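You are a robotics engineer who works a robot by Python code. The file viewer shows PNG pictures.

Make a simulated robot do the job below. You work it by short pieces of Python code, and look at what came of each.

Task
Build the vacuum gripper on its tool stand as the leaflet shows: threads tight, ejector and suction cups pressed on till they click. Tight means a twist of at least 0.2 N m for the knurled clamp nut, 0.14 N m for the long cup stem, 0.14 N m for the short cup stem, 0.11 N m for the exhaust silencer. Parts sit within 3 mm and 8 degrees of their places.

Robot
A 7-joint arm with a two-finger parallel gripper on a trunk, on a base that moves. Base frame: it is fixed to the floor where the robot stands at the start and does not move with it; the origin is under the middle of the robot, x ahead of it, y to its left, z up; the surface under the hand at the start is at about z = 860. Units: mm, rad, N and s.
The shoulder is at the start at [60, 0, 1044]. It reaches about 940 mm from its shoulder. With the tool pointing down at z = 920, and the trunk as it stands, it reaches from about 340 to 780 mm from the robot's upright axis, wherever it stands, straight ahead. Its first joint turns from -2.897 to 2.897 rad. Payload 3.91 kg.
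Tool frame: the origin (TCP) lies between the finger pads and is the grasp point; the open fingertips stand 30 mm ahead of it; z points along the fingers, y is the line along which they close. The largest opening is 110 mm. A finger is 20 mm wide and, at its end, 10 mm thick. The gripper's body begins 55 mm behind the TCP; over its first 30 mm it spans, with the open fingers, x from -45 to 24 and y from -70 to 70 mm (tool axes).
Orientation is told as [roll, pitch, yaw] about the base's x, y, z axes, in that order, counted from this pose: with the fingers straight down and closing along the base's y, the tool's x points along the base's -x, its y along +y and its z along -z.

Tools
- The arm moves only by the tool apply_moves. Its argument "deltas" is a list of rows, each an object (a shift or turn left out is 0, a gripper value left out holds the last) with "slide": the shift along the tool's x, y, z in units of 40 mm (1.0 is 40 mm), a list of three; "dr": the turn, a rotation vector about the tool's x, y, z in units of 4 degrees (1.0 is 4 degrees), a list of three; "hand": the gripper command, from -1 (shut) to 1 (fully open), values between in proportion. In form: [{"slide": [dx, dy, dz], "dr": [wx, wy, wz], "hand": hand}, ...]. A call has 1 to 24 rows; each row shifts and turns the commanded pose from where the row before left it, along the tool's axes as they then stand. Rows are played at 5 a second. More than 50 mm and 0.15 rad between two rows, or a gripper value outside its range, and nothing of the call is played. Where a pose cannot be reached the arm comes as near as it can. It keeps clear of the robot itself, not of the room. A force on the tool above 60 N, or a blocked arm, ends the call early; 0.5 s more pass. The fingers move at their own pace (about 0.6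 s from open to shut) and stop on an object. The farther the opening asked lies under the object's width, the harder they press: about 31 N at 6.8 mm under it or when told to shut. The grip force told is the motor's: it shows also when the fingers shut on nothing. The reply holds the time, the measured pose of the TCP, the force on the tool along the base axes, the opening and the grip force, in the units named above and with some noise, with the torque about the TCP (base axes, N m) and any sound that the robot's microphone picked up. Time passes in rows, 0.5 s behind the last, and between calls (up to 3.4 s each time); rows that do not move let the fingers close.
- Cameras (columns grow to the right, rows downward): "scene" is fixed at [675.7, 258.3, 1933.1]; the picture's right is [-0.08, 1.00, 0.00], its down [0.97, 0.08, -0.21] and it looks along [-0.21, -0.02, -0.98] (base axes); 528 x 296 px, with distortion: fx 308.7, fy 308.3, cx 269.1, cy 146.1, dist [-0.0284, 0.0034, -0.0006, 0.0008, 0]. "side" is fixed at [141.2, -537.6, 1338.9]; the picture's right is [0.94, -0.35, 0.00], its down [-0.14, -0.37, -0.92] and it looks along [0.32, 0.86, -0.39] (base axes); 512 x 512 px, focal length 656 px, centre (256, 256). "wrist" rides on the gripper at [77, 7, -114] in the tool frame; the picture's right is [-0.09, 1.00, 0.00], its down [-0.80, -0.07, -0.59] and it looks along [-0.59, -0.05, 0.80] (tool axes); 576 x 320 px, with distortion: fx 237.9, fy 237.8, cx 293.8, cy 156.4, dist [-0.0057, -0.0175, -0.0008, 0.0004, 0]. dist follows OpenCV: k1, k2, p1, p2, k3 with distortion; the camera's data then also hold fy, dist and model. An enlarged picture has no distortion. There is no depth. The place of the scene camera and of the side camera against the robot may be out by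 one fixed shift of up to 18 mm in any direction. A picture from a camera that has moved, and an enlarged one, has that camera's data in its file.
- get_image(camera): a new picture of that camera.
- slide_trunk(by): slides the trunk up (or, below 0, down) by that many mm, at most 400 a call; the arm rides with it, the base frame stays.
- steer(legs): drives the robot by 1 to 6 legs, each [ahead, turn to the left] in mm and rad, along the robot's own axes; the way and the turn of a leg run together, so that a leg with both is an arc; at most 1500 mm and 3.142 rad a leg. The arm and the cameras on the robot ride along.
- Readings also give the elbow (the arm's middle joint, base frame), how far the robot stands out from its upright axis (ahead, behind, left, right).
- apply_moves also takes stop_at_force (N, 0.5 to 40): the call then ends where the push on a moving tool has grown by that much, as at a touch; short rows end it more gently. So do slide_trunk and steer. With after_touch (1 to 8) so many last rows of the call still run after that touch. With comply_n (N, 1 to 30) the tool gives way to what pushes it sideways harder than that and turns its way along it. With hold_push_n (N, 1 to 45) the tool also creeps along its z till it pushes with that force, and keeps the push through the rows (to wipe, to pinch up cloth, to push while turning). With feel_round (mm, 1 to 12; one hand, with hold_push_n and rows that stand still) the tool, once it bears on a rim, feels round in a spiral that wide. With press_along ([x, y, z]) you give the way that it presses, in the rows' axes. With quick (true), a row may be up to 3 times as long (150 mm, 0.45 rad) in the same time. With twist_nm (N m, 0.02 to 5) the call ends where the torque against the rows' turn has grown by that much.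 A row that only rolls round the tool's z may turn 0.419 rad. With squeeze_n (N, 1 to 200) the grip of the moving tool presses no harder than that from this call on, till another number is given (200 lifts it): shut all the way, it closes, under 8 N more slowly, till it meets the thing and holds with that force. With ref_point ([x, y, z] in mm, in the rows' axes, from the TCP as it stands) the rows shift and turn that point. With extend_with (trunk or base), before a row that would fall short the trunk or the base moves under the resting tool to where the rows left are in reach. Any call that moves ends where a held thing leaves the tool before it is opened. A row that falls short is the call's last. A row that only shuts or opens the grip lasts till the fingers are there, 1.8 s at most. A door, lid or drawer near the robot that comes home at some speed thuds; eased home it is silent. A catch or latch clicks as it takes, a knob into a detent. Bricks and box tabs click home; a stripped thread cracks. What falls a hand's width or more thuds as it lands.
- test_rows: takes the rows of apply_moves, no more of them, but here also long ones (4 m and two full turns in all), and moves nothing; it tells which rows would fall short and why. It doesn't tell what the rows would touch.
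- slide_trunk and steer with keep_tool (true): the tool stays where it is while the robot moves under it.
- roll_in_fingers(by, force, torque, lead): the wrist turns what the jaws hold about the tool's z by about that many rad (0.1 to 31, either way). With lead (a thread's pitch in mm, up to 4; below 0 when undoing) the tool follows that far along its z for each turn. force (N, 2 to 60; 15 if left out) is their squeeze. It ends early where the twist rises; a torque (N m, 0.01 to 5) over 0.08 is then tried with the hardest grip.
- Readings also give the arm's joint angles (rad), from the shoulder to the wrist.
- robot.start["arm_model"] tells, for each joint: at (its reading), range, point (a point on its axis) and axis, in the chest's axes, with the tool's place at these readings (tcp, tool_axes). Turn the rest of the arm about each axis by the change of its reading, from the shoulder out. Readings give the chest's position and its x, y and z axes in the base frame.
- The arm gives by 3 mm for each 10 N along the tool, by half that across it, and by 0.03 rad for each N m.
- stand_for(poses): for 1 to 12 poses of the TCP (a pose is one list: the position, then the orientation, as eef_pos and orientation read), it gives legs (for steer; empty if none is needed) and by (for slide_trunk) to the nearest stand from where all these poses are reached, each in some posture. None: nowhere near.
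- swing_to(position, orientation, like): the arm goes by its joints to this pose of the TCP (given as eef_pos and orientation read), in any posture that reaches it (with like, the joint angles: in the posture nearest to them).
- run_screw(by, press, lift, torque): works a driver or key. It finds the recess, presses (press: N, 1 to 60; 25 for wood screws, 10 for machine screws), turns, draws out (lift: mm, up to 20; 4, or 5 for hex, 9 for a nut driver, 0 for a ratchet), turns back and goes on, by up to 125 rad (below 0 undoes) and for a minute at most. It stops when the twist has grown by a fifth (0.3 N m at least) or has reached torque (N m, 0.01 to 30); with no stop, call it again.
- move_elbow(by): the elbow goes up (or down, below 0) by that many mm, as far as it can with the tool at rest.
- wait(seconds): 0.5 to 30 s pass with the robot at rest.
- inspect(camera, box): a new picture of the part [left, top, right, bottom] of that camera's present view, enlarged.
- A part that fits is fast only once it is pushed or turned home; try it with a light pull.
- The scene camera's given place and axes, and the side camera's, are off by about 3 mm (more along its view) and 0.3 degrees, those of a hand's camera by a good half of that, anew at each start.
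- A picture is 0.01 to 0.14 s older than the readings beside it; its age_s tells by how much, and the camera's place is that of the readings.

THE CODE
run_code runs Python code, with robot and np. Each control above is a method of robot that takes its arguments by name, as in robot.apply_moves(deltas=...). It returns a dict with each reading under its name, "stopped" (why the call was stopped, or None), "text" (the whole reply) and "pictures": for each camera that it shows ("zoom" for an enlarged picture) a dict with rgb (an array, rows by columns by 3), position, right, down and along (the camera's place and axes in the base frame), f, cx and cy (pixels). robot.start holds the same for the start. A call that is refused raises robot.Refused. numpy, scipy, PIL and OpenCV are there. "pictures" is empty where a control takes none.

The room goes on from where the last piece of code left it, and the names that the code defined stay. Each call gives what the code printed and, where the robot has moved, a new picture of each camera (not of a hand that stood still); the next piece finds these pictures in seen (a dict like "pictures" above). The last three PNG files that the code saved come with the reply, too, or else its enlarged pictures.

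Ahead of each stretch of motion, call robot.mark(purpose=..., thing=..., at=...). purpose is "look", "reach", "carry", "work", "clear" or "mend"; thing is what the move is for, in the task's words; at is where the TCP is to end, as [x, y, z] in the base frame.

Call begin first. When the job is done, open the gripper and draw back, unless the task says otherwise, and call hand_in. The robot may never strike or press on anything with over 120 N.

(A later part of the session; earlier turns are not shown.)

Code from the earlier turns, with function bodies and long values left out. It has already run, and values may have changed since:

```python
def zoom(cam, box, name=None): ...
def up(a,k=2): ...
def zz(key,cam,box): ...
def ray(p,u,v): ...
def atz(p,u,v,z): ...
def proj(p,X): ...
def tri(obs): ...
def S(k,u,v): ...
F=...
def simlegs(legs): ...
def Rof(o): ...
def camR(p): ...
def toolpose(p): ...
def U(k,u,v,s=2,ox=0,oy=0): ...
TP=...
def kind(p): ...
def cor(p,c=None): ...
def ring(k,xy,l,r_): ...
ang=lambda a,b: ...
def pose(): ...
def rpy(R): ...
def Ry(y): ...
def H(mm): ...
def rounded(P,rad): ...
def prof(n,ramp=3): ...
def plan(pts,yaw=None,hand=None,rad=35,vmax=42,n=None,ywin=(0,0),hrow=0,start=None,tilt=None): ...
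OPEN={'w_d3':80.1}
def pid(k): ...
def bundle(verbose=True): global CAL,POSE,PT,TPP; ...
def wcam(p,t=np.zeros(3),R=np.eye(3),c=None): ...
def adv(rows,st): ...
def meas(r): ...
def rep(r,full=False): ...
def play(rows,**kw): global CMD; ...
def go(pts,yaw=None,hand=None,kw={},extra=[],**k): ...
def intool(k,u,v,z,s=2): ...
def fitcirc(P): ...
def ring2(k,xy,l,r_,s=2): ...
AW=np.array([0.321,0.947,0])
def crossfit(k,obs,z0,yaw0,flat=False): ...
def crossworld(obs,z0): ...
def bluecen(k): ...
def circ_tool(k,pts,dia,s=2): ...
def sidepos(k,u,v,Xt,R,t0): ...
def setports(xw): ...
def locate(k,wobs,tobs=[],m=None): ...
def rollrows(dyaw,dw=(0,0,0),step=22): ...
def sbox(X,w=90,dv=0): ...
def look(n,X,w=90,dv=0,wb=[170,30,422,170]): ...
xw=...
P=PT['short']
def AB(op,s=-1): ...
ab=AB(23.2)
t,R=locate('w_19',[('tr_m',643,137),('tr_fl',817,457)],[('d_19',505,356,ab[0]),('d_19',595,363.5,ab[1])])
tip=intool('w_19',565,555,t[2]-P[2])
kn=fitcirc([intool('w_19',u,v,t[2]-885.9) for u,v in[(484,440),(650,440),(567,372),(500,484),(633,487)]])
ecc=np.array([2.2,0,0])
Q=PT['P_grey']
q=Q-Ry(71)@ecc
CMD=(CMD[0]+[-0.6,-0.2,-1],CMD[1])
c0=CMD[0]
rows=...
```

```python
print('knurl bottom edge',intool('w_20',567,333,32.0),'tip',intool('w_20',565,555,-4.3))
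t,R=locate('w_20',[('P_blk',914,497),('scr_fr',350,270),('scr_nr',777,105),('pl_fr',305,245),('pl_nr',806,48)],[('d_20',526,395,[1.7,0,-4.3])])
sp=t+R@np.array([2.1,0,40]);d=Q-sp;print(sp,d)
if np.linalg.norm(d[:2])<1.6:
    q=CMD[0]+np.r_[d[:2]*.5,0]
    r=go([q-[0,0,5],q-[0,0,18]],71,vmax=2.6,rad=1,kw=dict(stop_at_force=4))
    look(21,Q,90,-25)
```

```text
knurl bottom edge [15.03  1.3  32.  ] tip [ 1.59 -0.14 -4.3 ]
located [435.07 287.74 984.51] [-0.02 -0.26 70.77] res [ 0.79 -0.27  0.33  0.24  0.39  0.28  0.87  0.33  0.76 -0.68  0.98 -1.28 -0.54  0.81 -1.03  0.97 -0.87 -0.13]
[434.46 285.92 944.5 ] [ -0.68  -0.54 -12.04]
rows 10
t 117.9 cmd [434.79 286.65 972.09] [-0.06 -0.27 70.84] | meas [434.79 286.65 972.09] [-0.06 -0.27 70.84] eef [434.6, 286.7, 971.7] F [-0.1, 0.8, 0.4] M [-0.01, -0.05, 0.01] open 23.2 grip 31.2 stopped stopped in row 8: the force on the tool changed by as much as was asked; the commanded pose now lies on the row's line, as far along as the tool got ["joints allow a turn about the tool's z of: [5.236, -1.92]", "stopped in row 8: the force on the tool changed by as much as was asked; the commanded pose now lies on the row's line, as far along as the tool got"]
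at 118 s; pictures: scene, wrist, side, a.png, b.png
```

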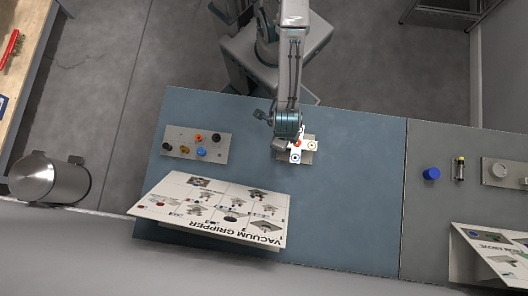

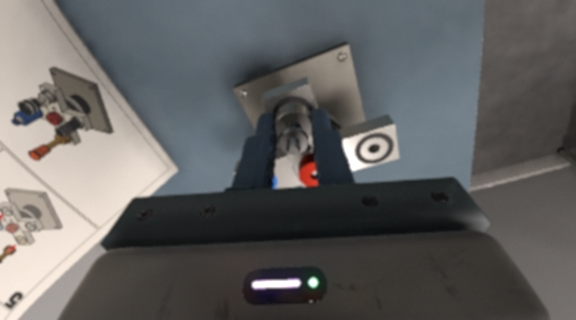

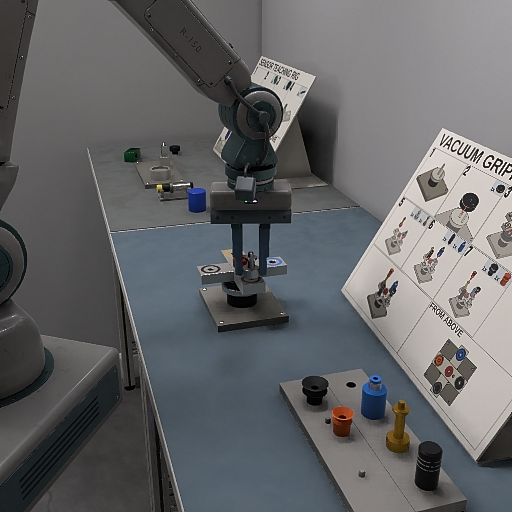

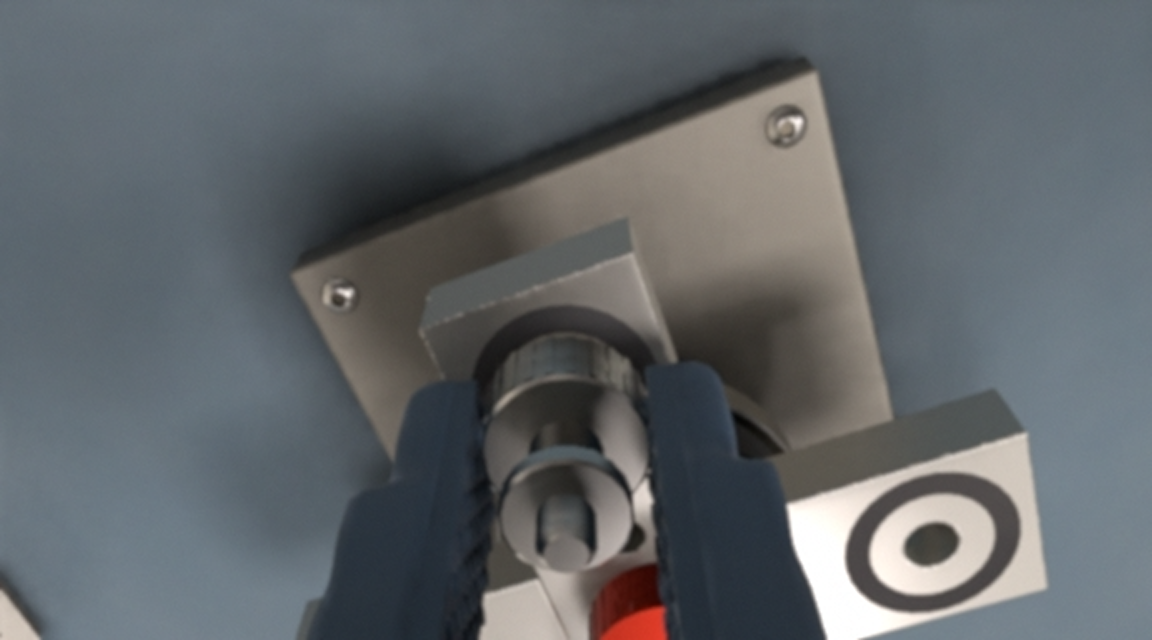

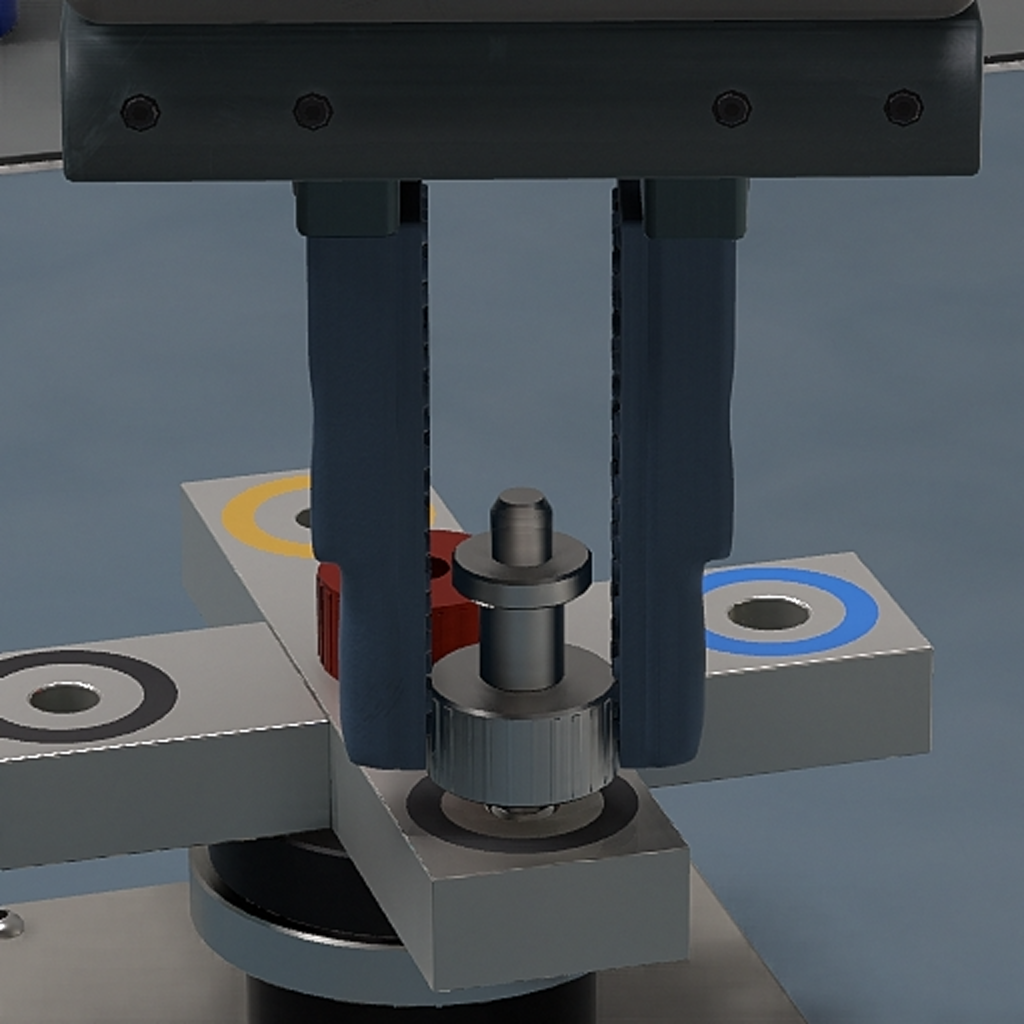

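```python
t,R=locate('w_21',[('P_blk',932,544),('scr_fr',338,297),('scr_nr',786,129),('pl_fr',291,275),('pl_nr',817,70)],[('d_21',521,496,[1.6,0,-4.3])])
sp=t+R@np.array([2.3,0,40]);d=Q-sp;print(sp,d)
if np.linalg.norm(d[:2])<1.2:
    robot.mark(purpose='work',thing='short cup stem',at=[Q[0],Q[1],965])
    r=play([{}]*2+[{'dr':[0,0,15/4]}]*12+[{},{}],hold_push_n=5,ref_point=[2.0,0,0],twist_nm=0.12)
    look(22,Q,90,-25)
```

```text
located [434.28 286.93 971.13] [-0.05 -0.27 70.83] res [-0.64  0.34 -1.2   0.03  0.06 -0.04 -0.22  0.66  1.07  0.65  0.89 -1.29 -0.34 -0.75 -1.43  0.76  0.26 -0.23]
[433.62 284.93 931.12] [0.15 0.46 1.34]
t 121.4 cmd [433.35 284.17 971.28] [   0.07    0.45 -109.07] | meas [433.35 284.17 971.28] [   0.07    0.45 -109.07] eef [433.2, 284.9, 971.5] F [0.8, 4.5, 7.0] M [0.07, 0.05, 0.01] open 23.2 grip 30.8 stopped None ['mean force: [-0.1, 2.63, 4.31]', "joints allow a turn about the tool's z of: [2.094, -5.061]"]
at 121 s; pictures: scene, wrist, side, a.png, b.png
```

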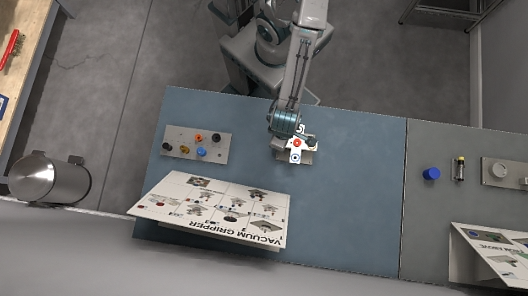

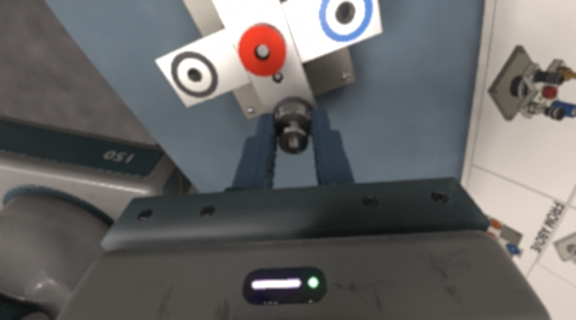

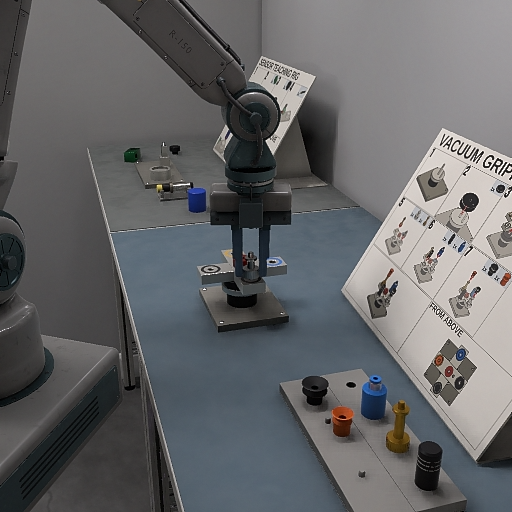

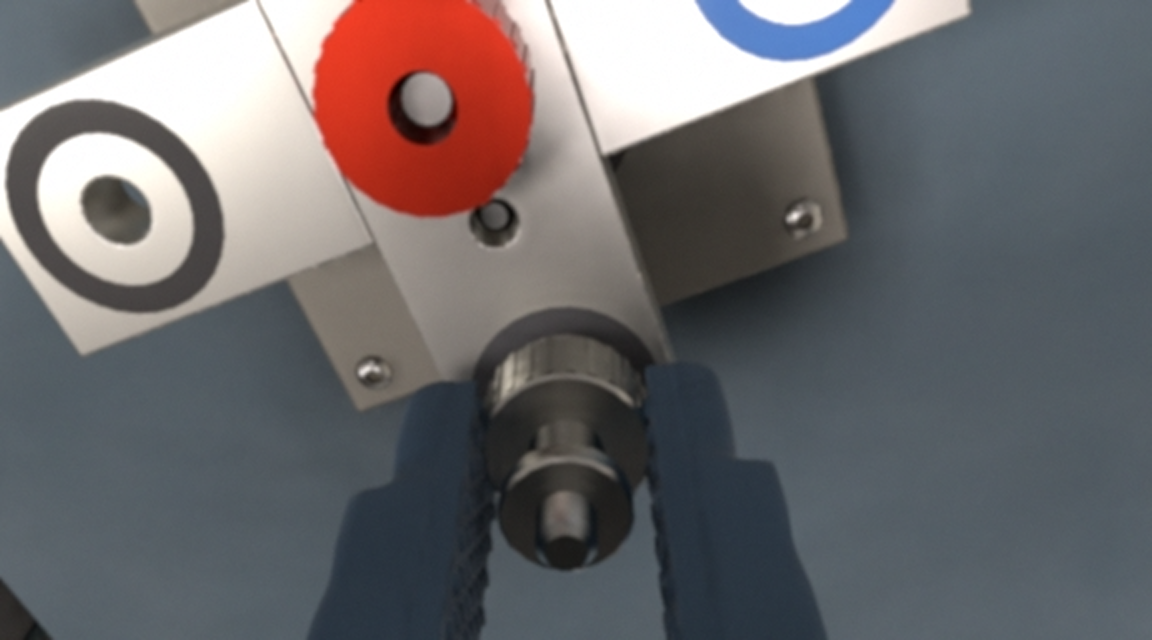

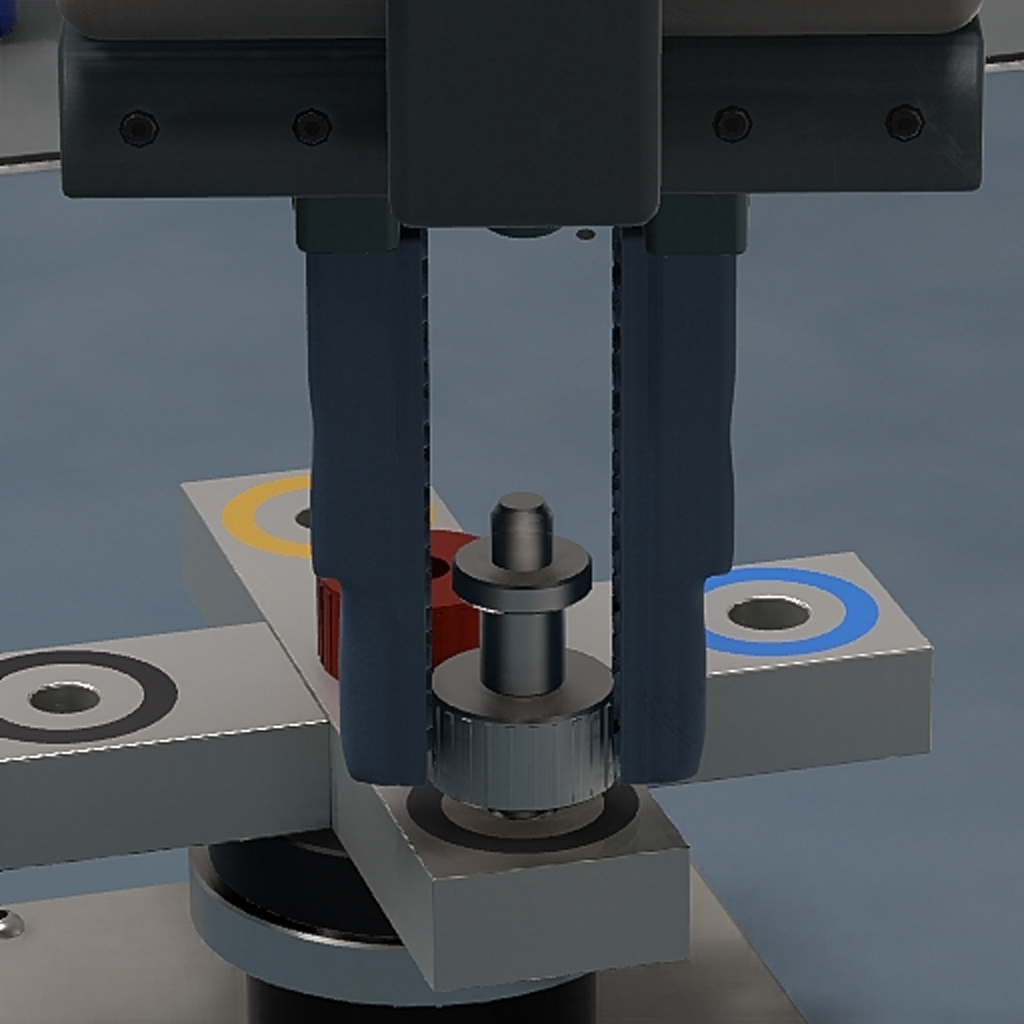

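```python
CMD=(np.r_[Q[:2]-2.4*AW[:2],969.3],Ry(-109))
r=play([{'hand':H(34)}]+rollrows(90,2.4*AW+[0,0,2.3]))
look(23,Q,90,-25)
```

```text
t 123.3 cmd [433.77 285.38 971.6 ] [  0.   0. -19.] | meas [433.91 283.41 972.1 ] [  0.26  -0.11 -18.73] eef [434.1, 282.1, 972.1] F [0.1, -0.2, 0.8] M [0.02, 0.03, 0.0] open 33.9 grip 0.0 stopped None ["joints allow a turn about the tool's z of: [3.665, -3.491]"]
at 123 s; pictures: scene, wrist, side, a.png, b.png
```

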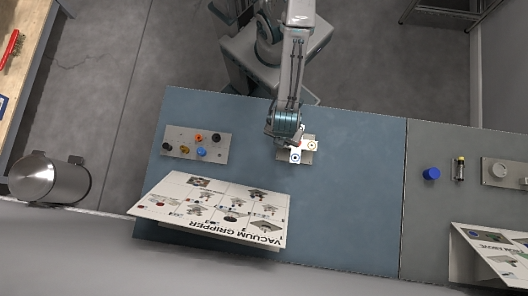

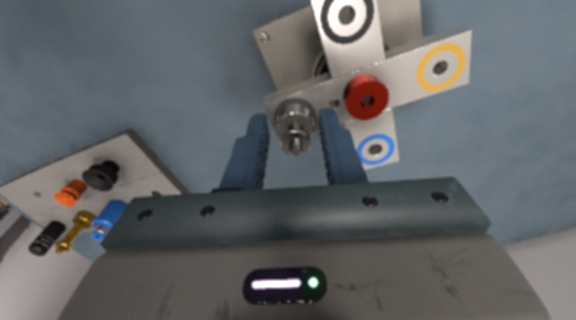

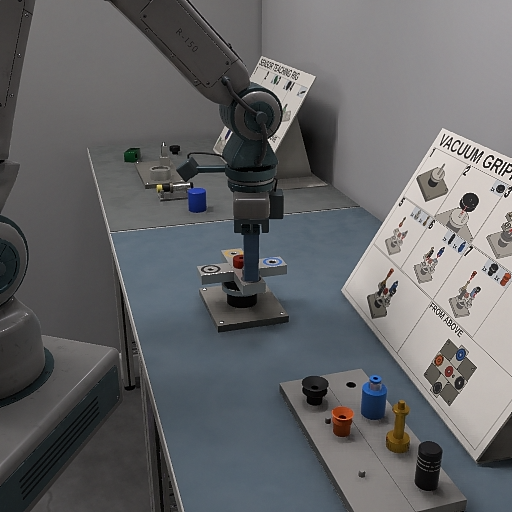

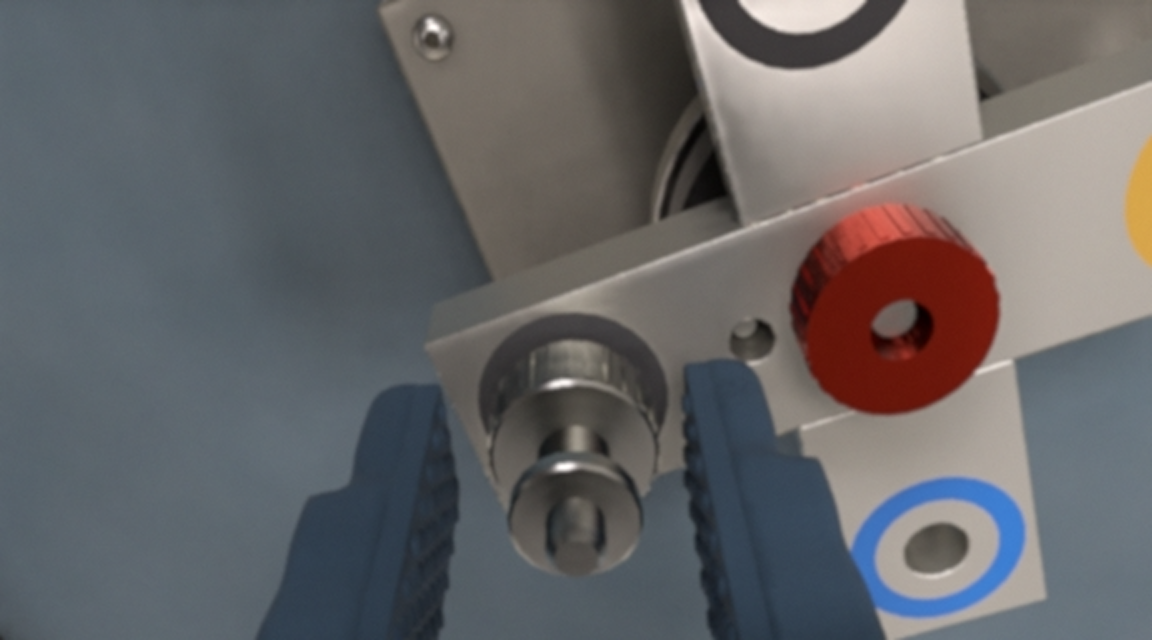

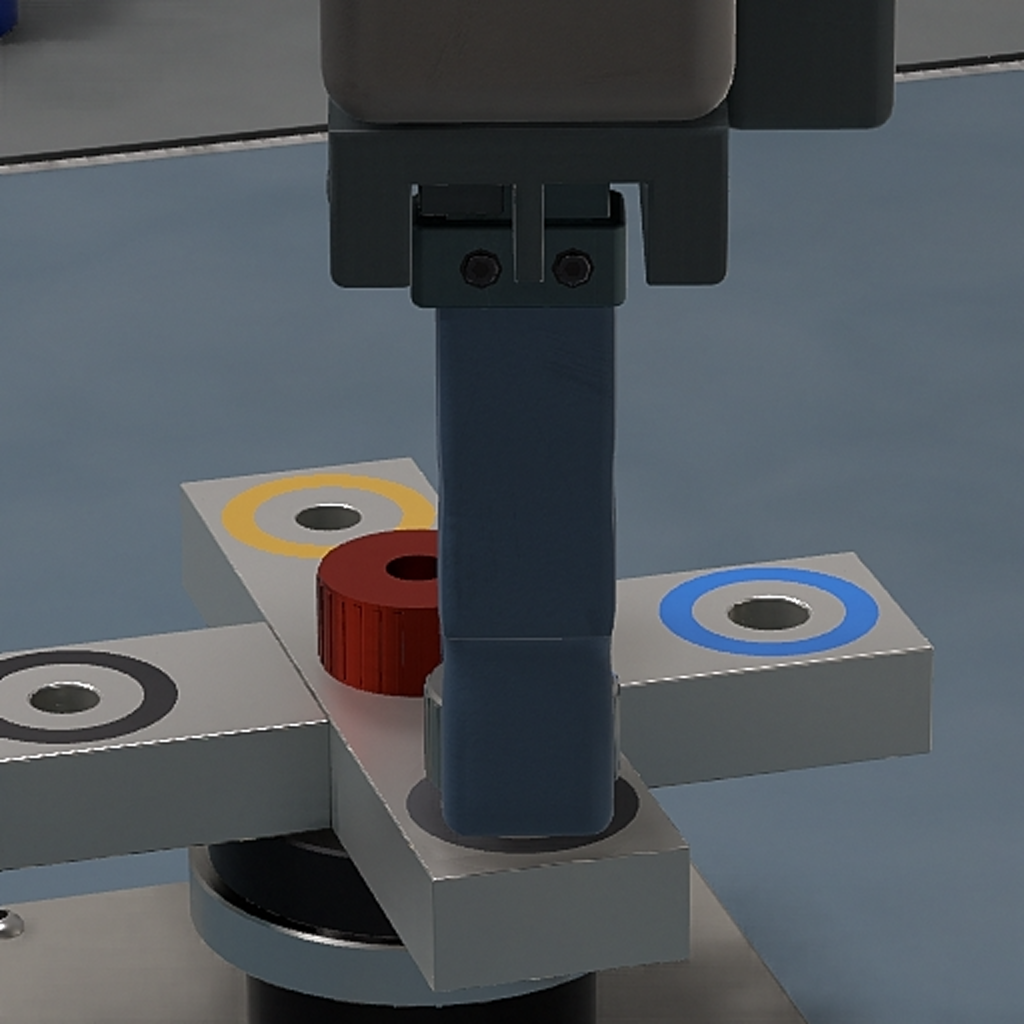

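```python
play([{'slide':[0.4/40,1.0/40,0]}])
r=robot.roll_in_fingers(by=30,force=20,torque=0.2,lead=1.25);print(r['text'])
CMD=meas(r);print(CMD[0],rpy(CMD[1]))
look(24,Q,90,-25)
```

```text
t 123.8 cmd [433.72 286.46 971.6 ] [  0.   0. -19.] | meas [432.97 285.05 972.46] [  0.19  -0.05 -18.99] eef [433.2, 284.7, 971.6] F [-0.3, 0.3, 0.1] M [-0.03, -0.01, -0.01] open 33.9 grip 0.0 stopped None ["joints allow a turn about the tool's z of: [3.665, -3.491]"]
t: 173.8
eef_pos: [432.3, 284.5, 966.0]
orientation: [-0.002, 0.017, -2.783]
wrist_force: [0.1, 1.0, -0.2]
mean force: [0.15, 0.21, 0.54]
moment: [0.0, -0.02, 0.01]
opening: 37.1
gripper_force: 0.0
joint angles: [-0.255, 0.449, -1.222, 2.229, 0.599, 0.829, 2.332]
elbow: [168.3, 385.2, 1383.7]
trunk travel left (down, up): [-490.0, 120.0]
robot x, y, heading: [28.1, 189.1, 0.907]
stands out: [413.0, 253.0, 258.0, 330.0]
chest position: [24.7, 189.4, 1044.9]
chest axes: [[0.6165, 0.7874, 0.0], [-0.7874, 0.6165, 0.0], [0.0, 0.0, 1.0]]
fingers rolled: 21.764
strokes: 9
stopped: the twist at the wrist rose to the torque asked for
[433.12 284.52 966.35] [  -0.12    1.02 -159.45]
at 174 s; pictures: scene, wrist, side, a.png, b.png
```

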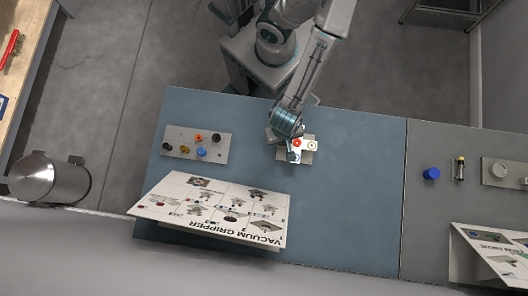

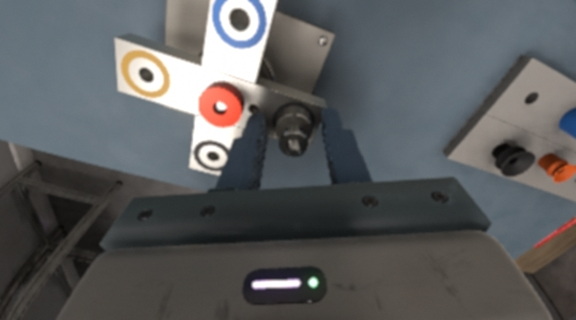

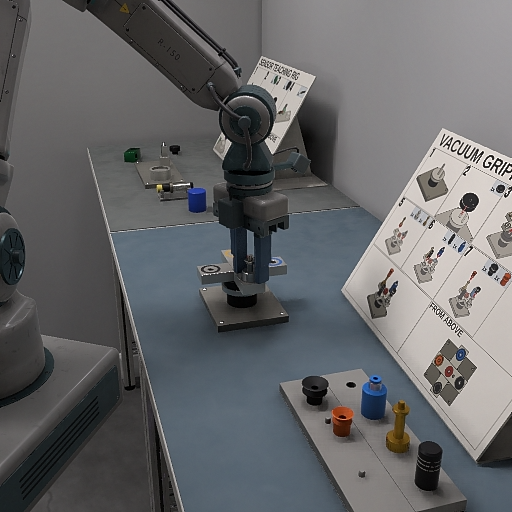

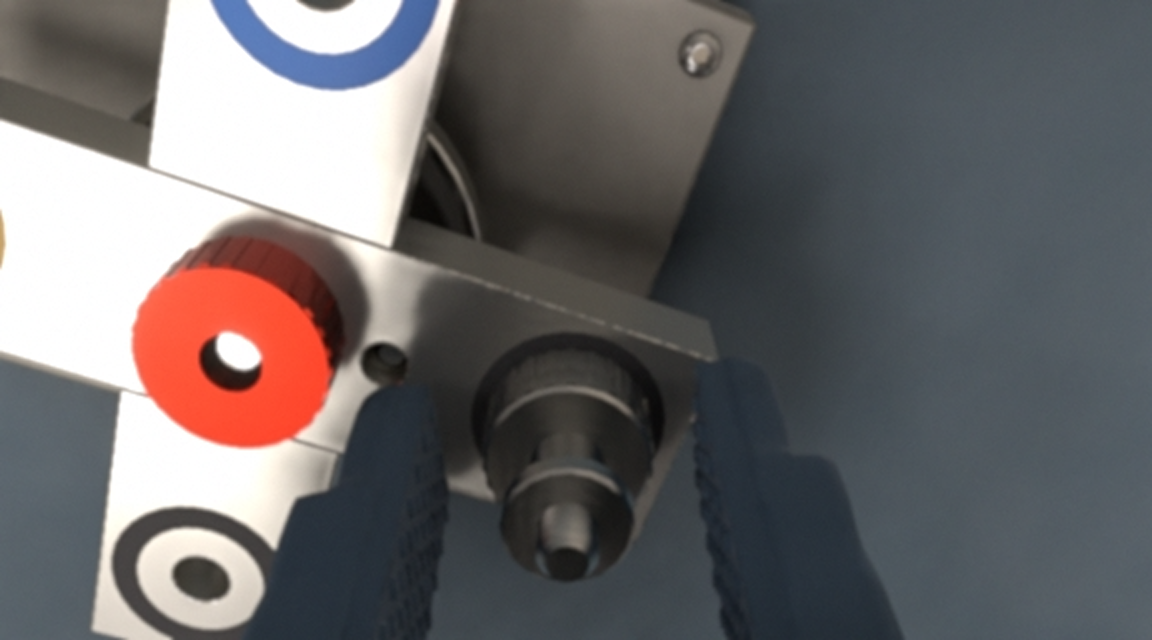

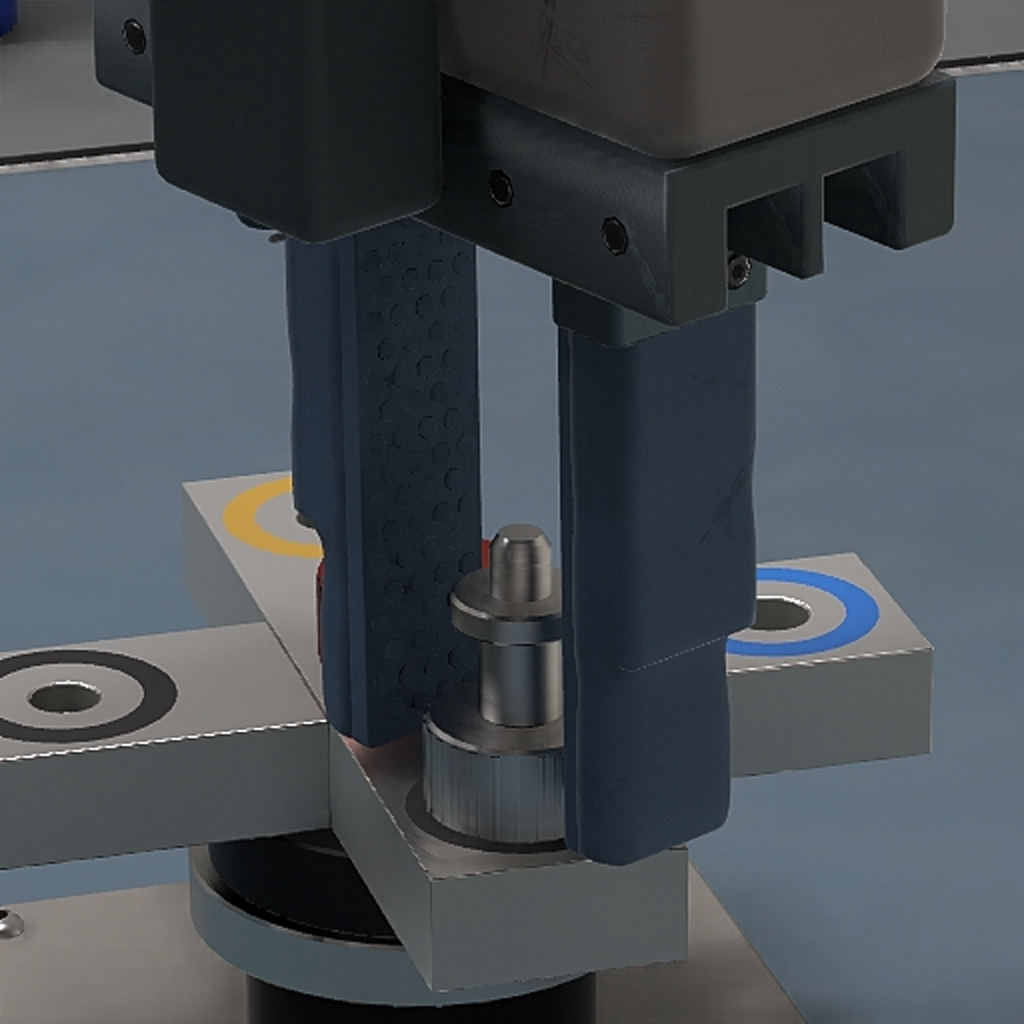

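```python
def down(*ds): return [{'slide':[0,0,d/40]} for d in ds]
def fetch(name,P,z,yaw,op,ztop=1015,rad=[28,50],lift=None):
    c0=CMD[0];robot.mark(purpose='reach',thing=name,at=[P[0],P[1],z-3])
    rows=plan([[c0[0],c0[1],ztop],[P[0],P[1],ztop],[P[0],P[1],z+3.5]],yaw,op,start=CMD,rad=rad,ywin=(2,1),hrow=4)+down(2.5,1)
    tr=robot.test_rows(deltas=rows[:24])['text'];print(len(rows),tr)
    assert 'every row' in tr
    return play(rows)
CMD=(np.array([433.5,285.2,966.3]),CMD[1])
P=PT['long']
r=fetch('long cup stem',P,910.5,-35,42,ztop=1025)
look(25,[P[0],P[1],915],120)
```

```text
21 every row is in reach
t 178.4 cmd [481.08 -49.8  910.5 ] [  0.   0. -35.] | meas [480.7  -49.56 909.63] [ -0.13   0.14 -34.96] eef [481.3, -49.2, 909.0] F [-0.6, -0.9, 0.2] M [0.05, 0.01, 0.0] open 42.3 grip 0.1 stopped None ["joints allow a turn about the tool's z of: [3.84, -3.84]"]
at 178 s; pictures: scene, wrist, side, a.png, b.png
```

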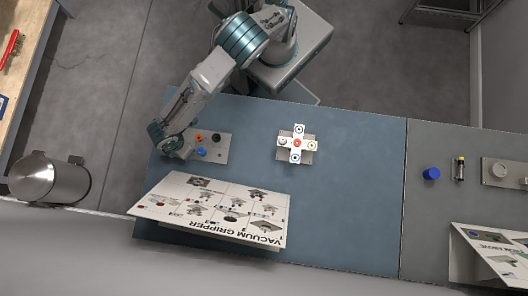

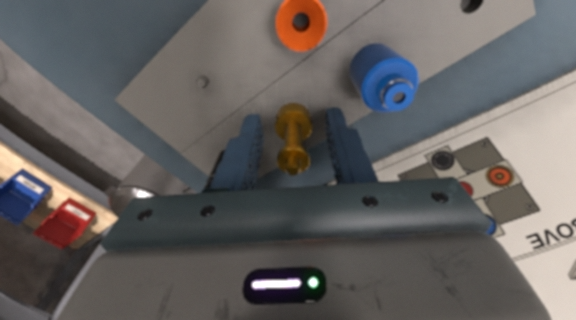

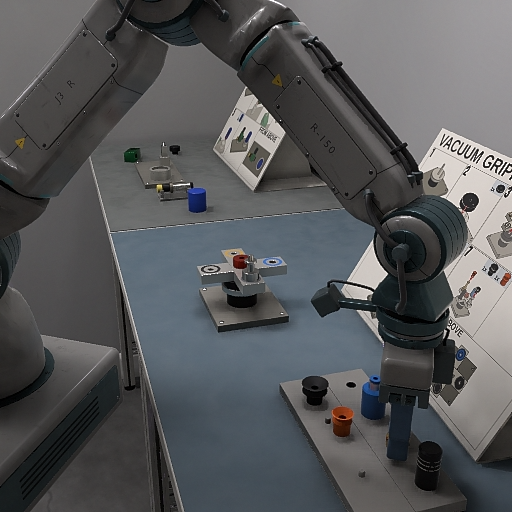

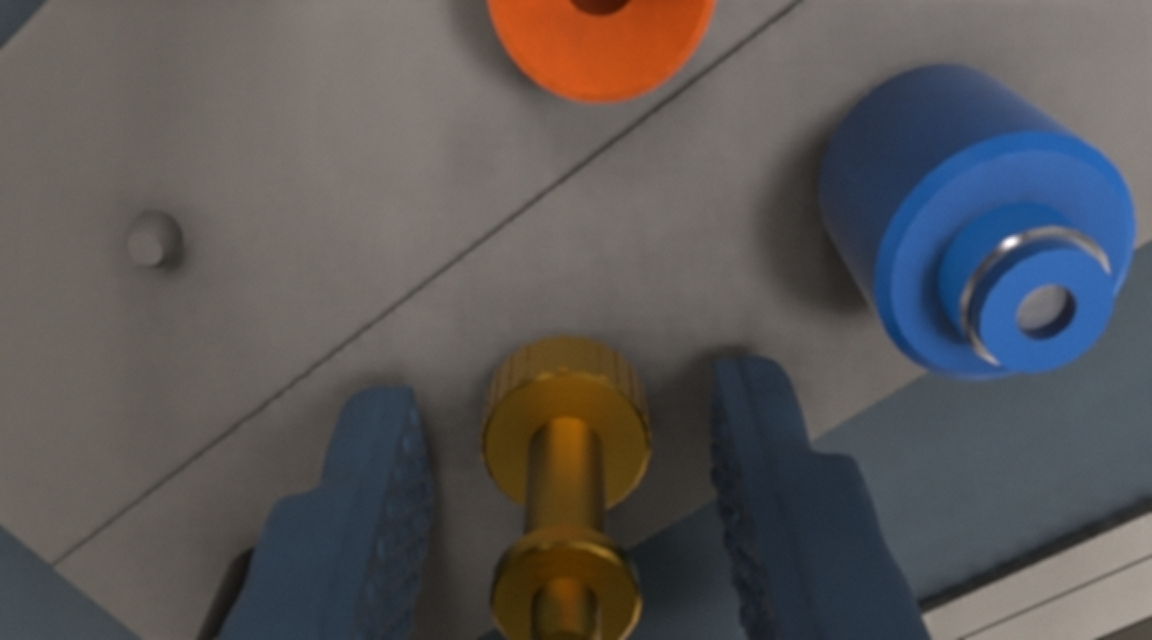

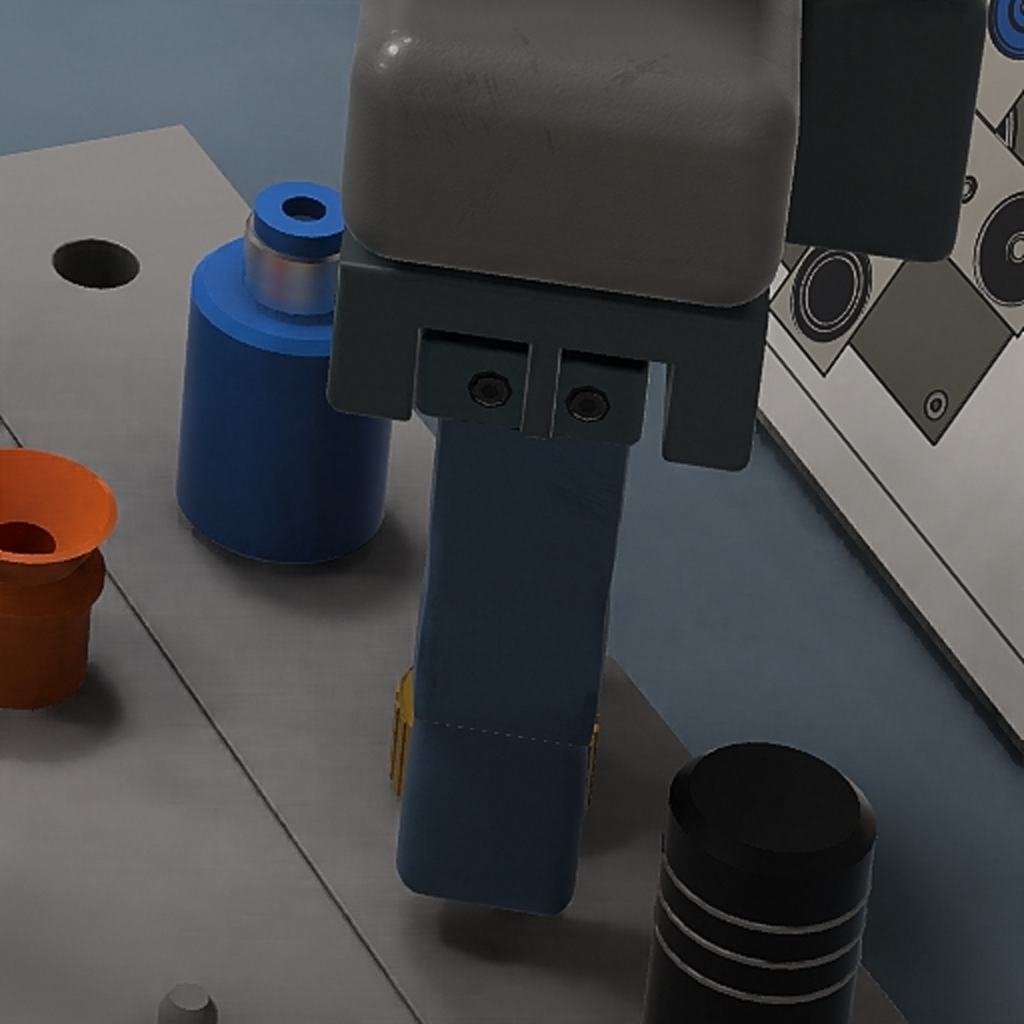

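```python
r=play([{'slide':[0.1/40,0,1.25/40]}]*2+[{},{'hand':-1},{}])
look(26,[P[0],P[1],915],120,wb=[170,45,422,185])
```

```text
t 179.9 cmd [480.92 -49.69 908.  ] [  0.   0. -35.] | meas [480.64 -49.85 908.98] [ -0.11   0.22 -34.97] eef [480.9, -49.7, 908.5] F [-0.5, 0.1, 0.5] M [0.0, -0.04, -0.02] open 22.9 grip 31.0 stopped None ['mean force: [-0.08, -0.07, -0.01]', "joints allow a turn about the tool's z of: [3.84, -3.84]"]
at 180 s; pictures: scene, wrist, side, a.png, b.png
```

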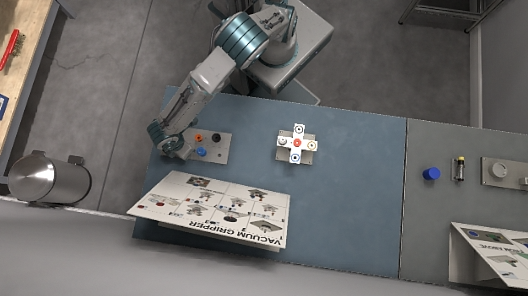

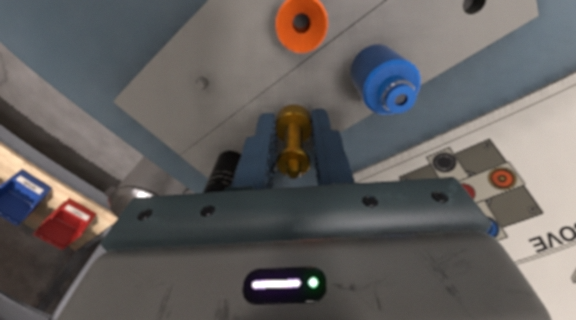

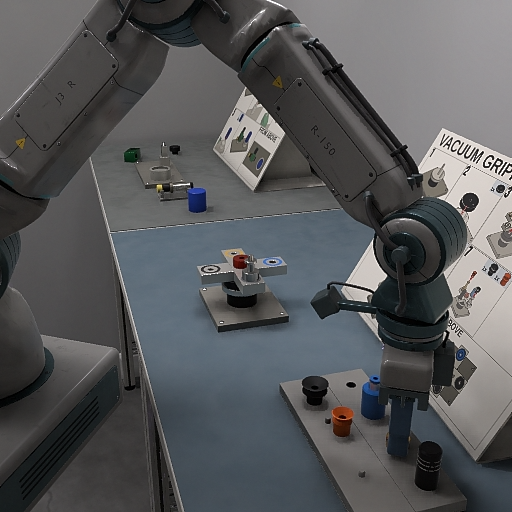

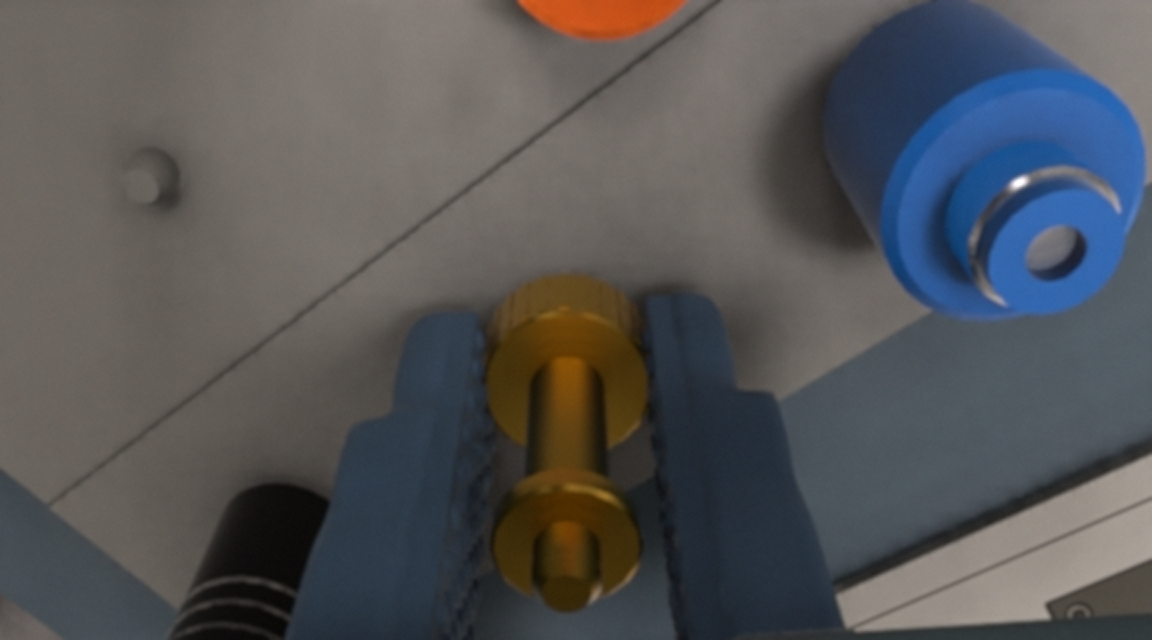

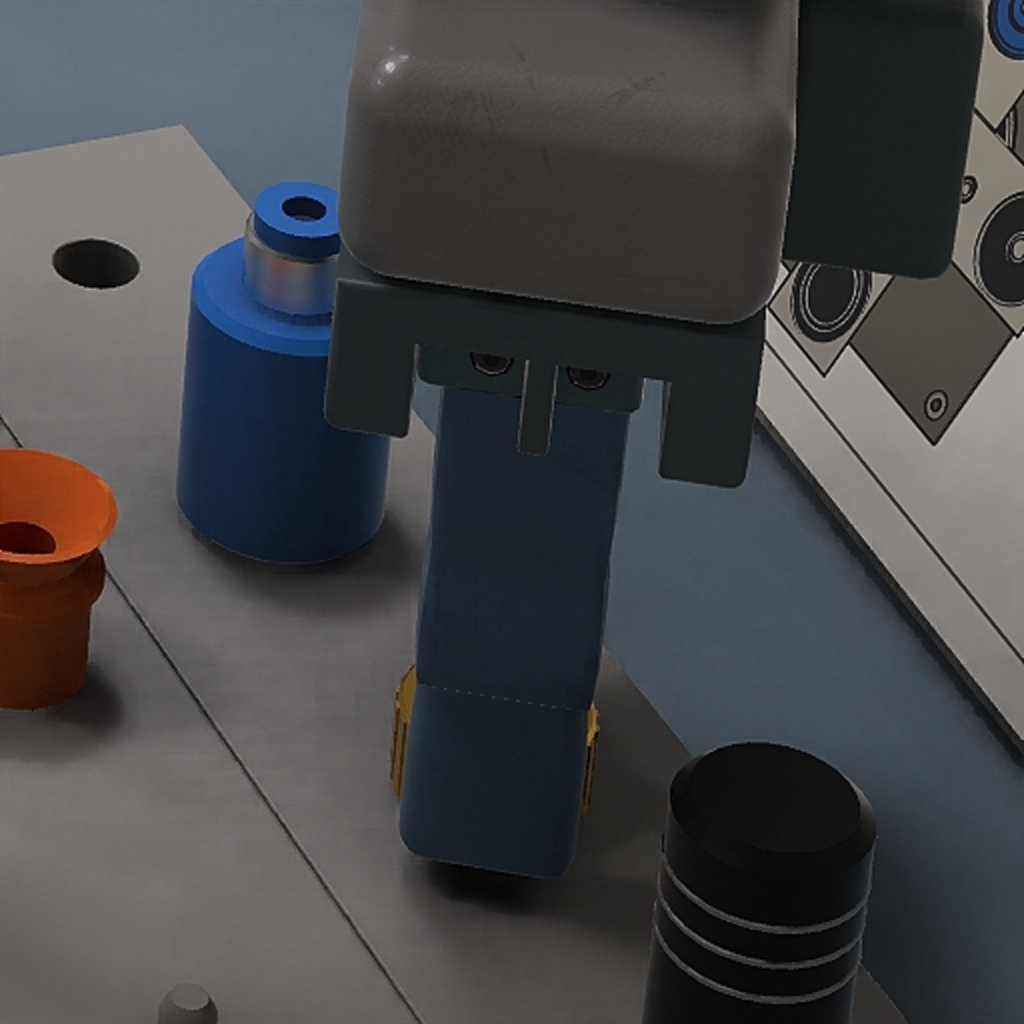

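```python
def carry(name,Q,z,yaw,zend,ztop=1030,ecc=(0,0,0),rad=[50,30],lift=(3,6,10)):
    q=Q-Ry(yaw)@np.array(ecc,float);c0=CMD[0]
    robot.mark(purpose='carry',thing=name,at=[q[0],q[1],zend])
    rows=down(*[-d for d in lift])
    rows+=plan([[c0[0],c0[1],ztop],[q[0],q[1],ztop],[q[0],q[1],z+3.5]],yaw,start=adv(rows,CMD),rad=rad,ywin=(1,0))+down(2.5,1)
    tr=robot.test_rows(deltas=rows[:24])['text'];print(len(rows),tr)
    assert 'every row' in tr
    if len(rows)>24: play(rows[:len(rows)-24]);rows=rows[-24:]
    return play(rows)
ab=AB(22.9)
t,R=locate('w_26',[('ej',1056,252.5)],[('d_26',491,356,ab[0]),('d_26',587,371,ab[1])])
tipL=intool('w_26',566,594,t[2]-P[2]);print(tipL,intool('w_26',567,274,t[2]-874.5))
Q=PT['P_yel']
r=carry('long cup stem',Q,981,71,972,ecc=(.2,0,0))
look(27,Q,90,-25,wb=[170,45,422,185])
```

```text
located [481.2  -50.26 908.08] [ -0.07   0.23 -35.  ] res [ 0.69 -0.52 -1.12  0.4  -0.2  -0.37  0.36  0.42 -0.05 -0.2   0.36 -0.46]
[ -0.07  -0.15 -22.78] [12.77  1.1  33.58]
21 every row is in reach
t 184.6 cmd [440.12 383.37 981.  ] [ 0.  0. 71.] | meas [440.57 384.13 980.77] [-0.13 -0.14 70.87] eef [440.1, 383.8, 980.1] F [-0.5, 0.3, -1.1] M [0.04, -0.02, -0.03] open 22.9 grip 30.9 stopped None ["joints allow a turn about the tool's z of: [4.887, -2.269]"]
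at 185 s; pictures: scene, wrist, side, a.png, b.png
```

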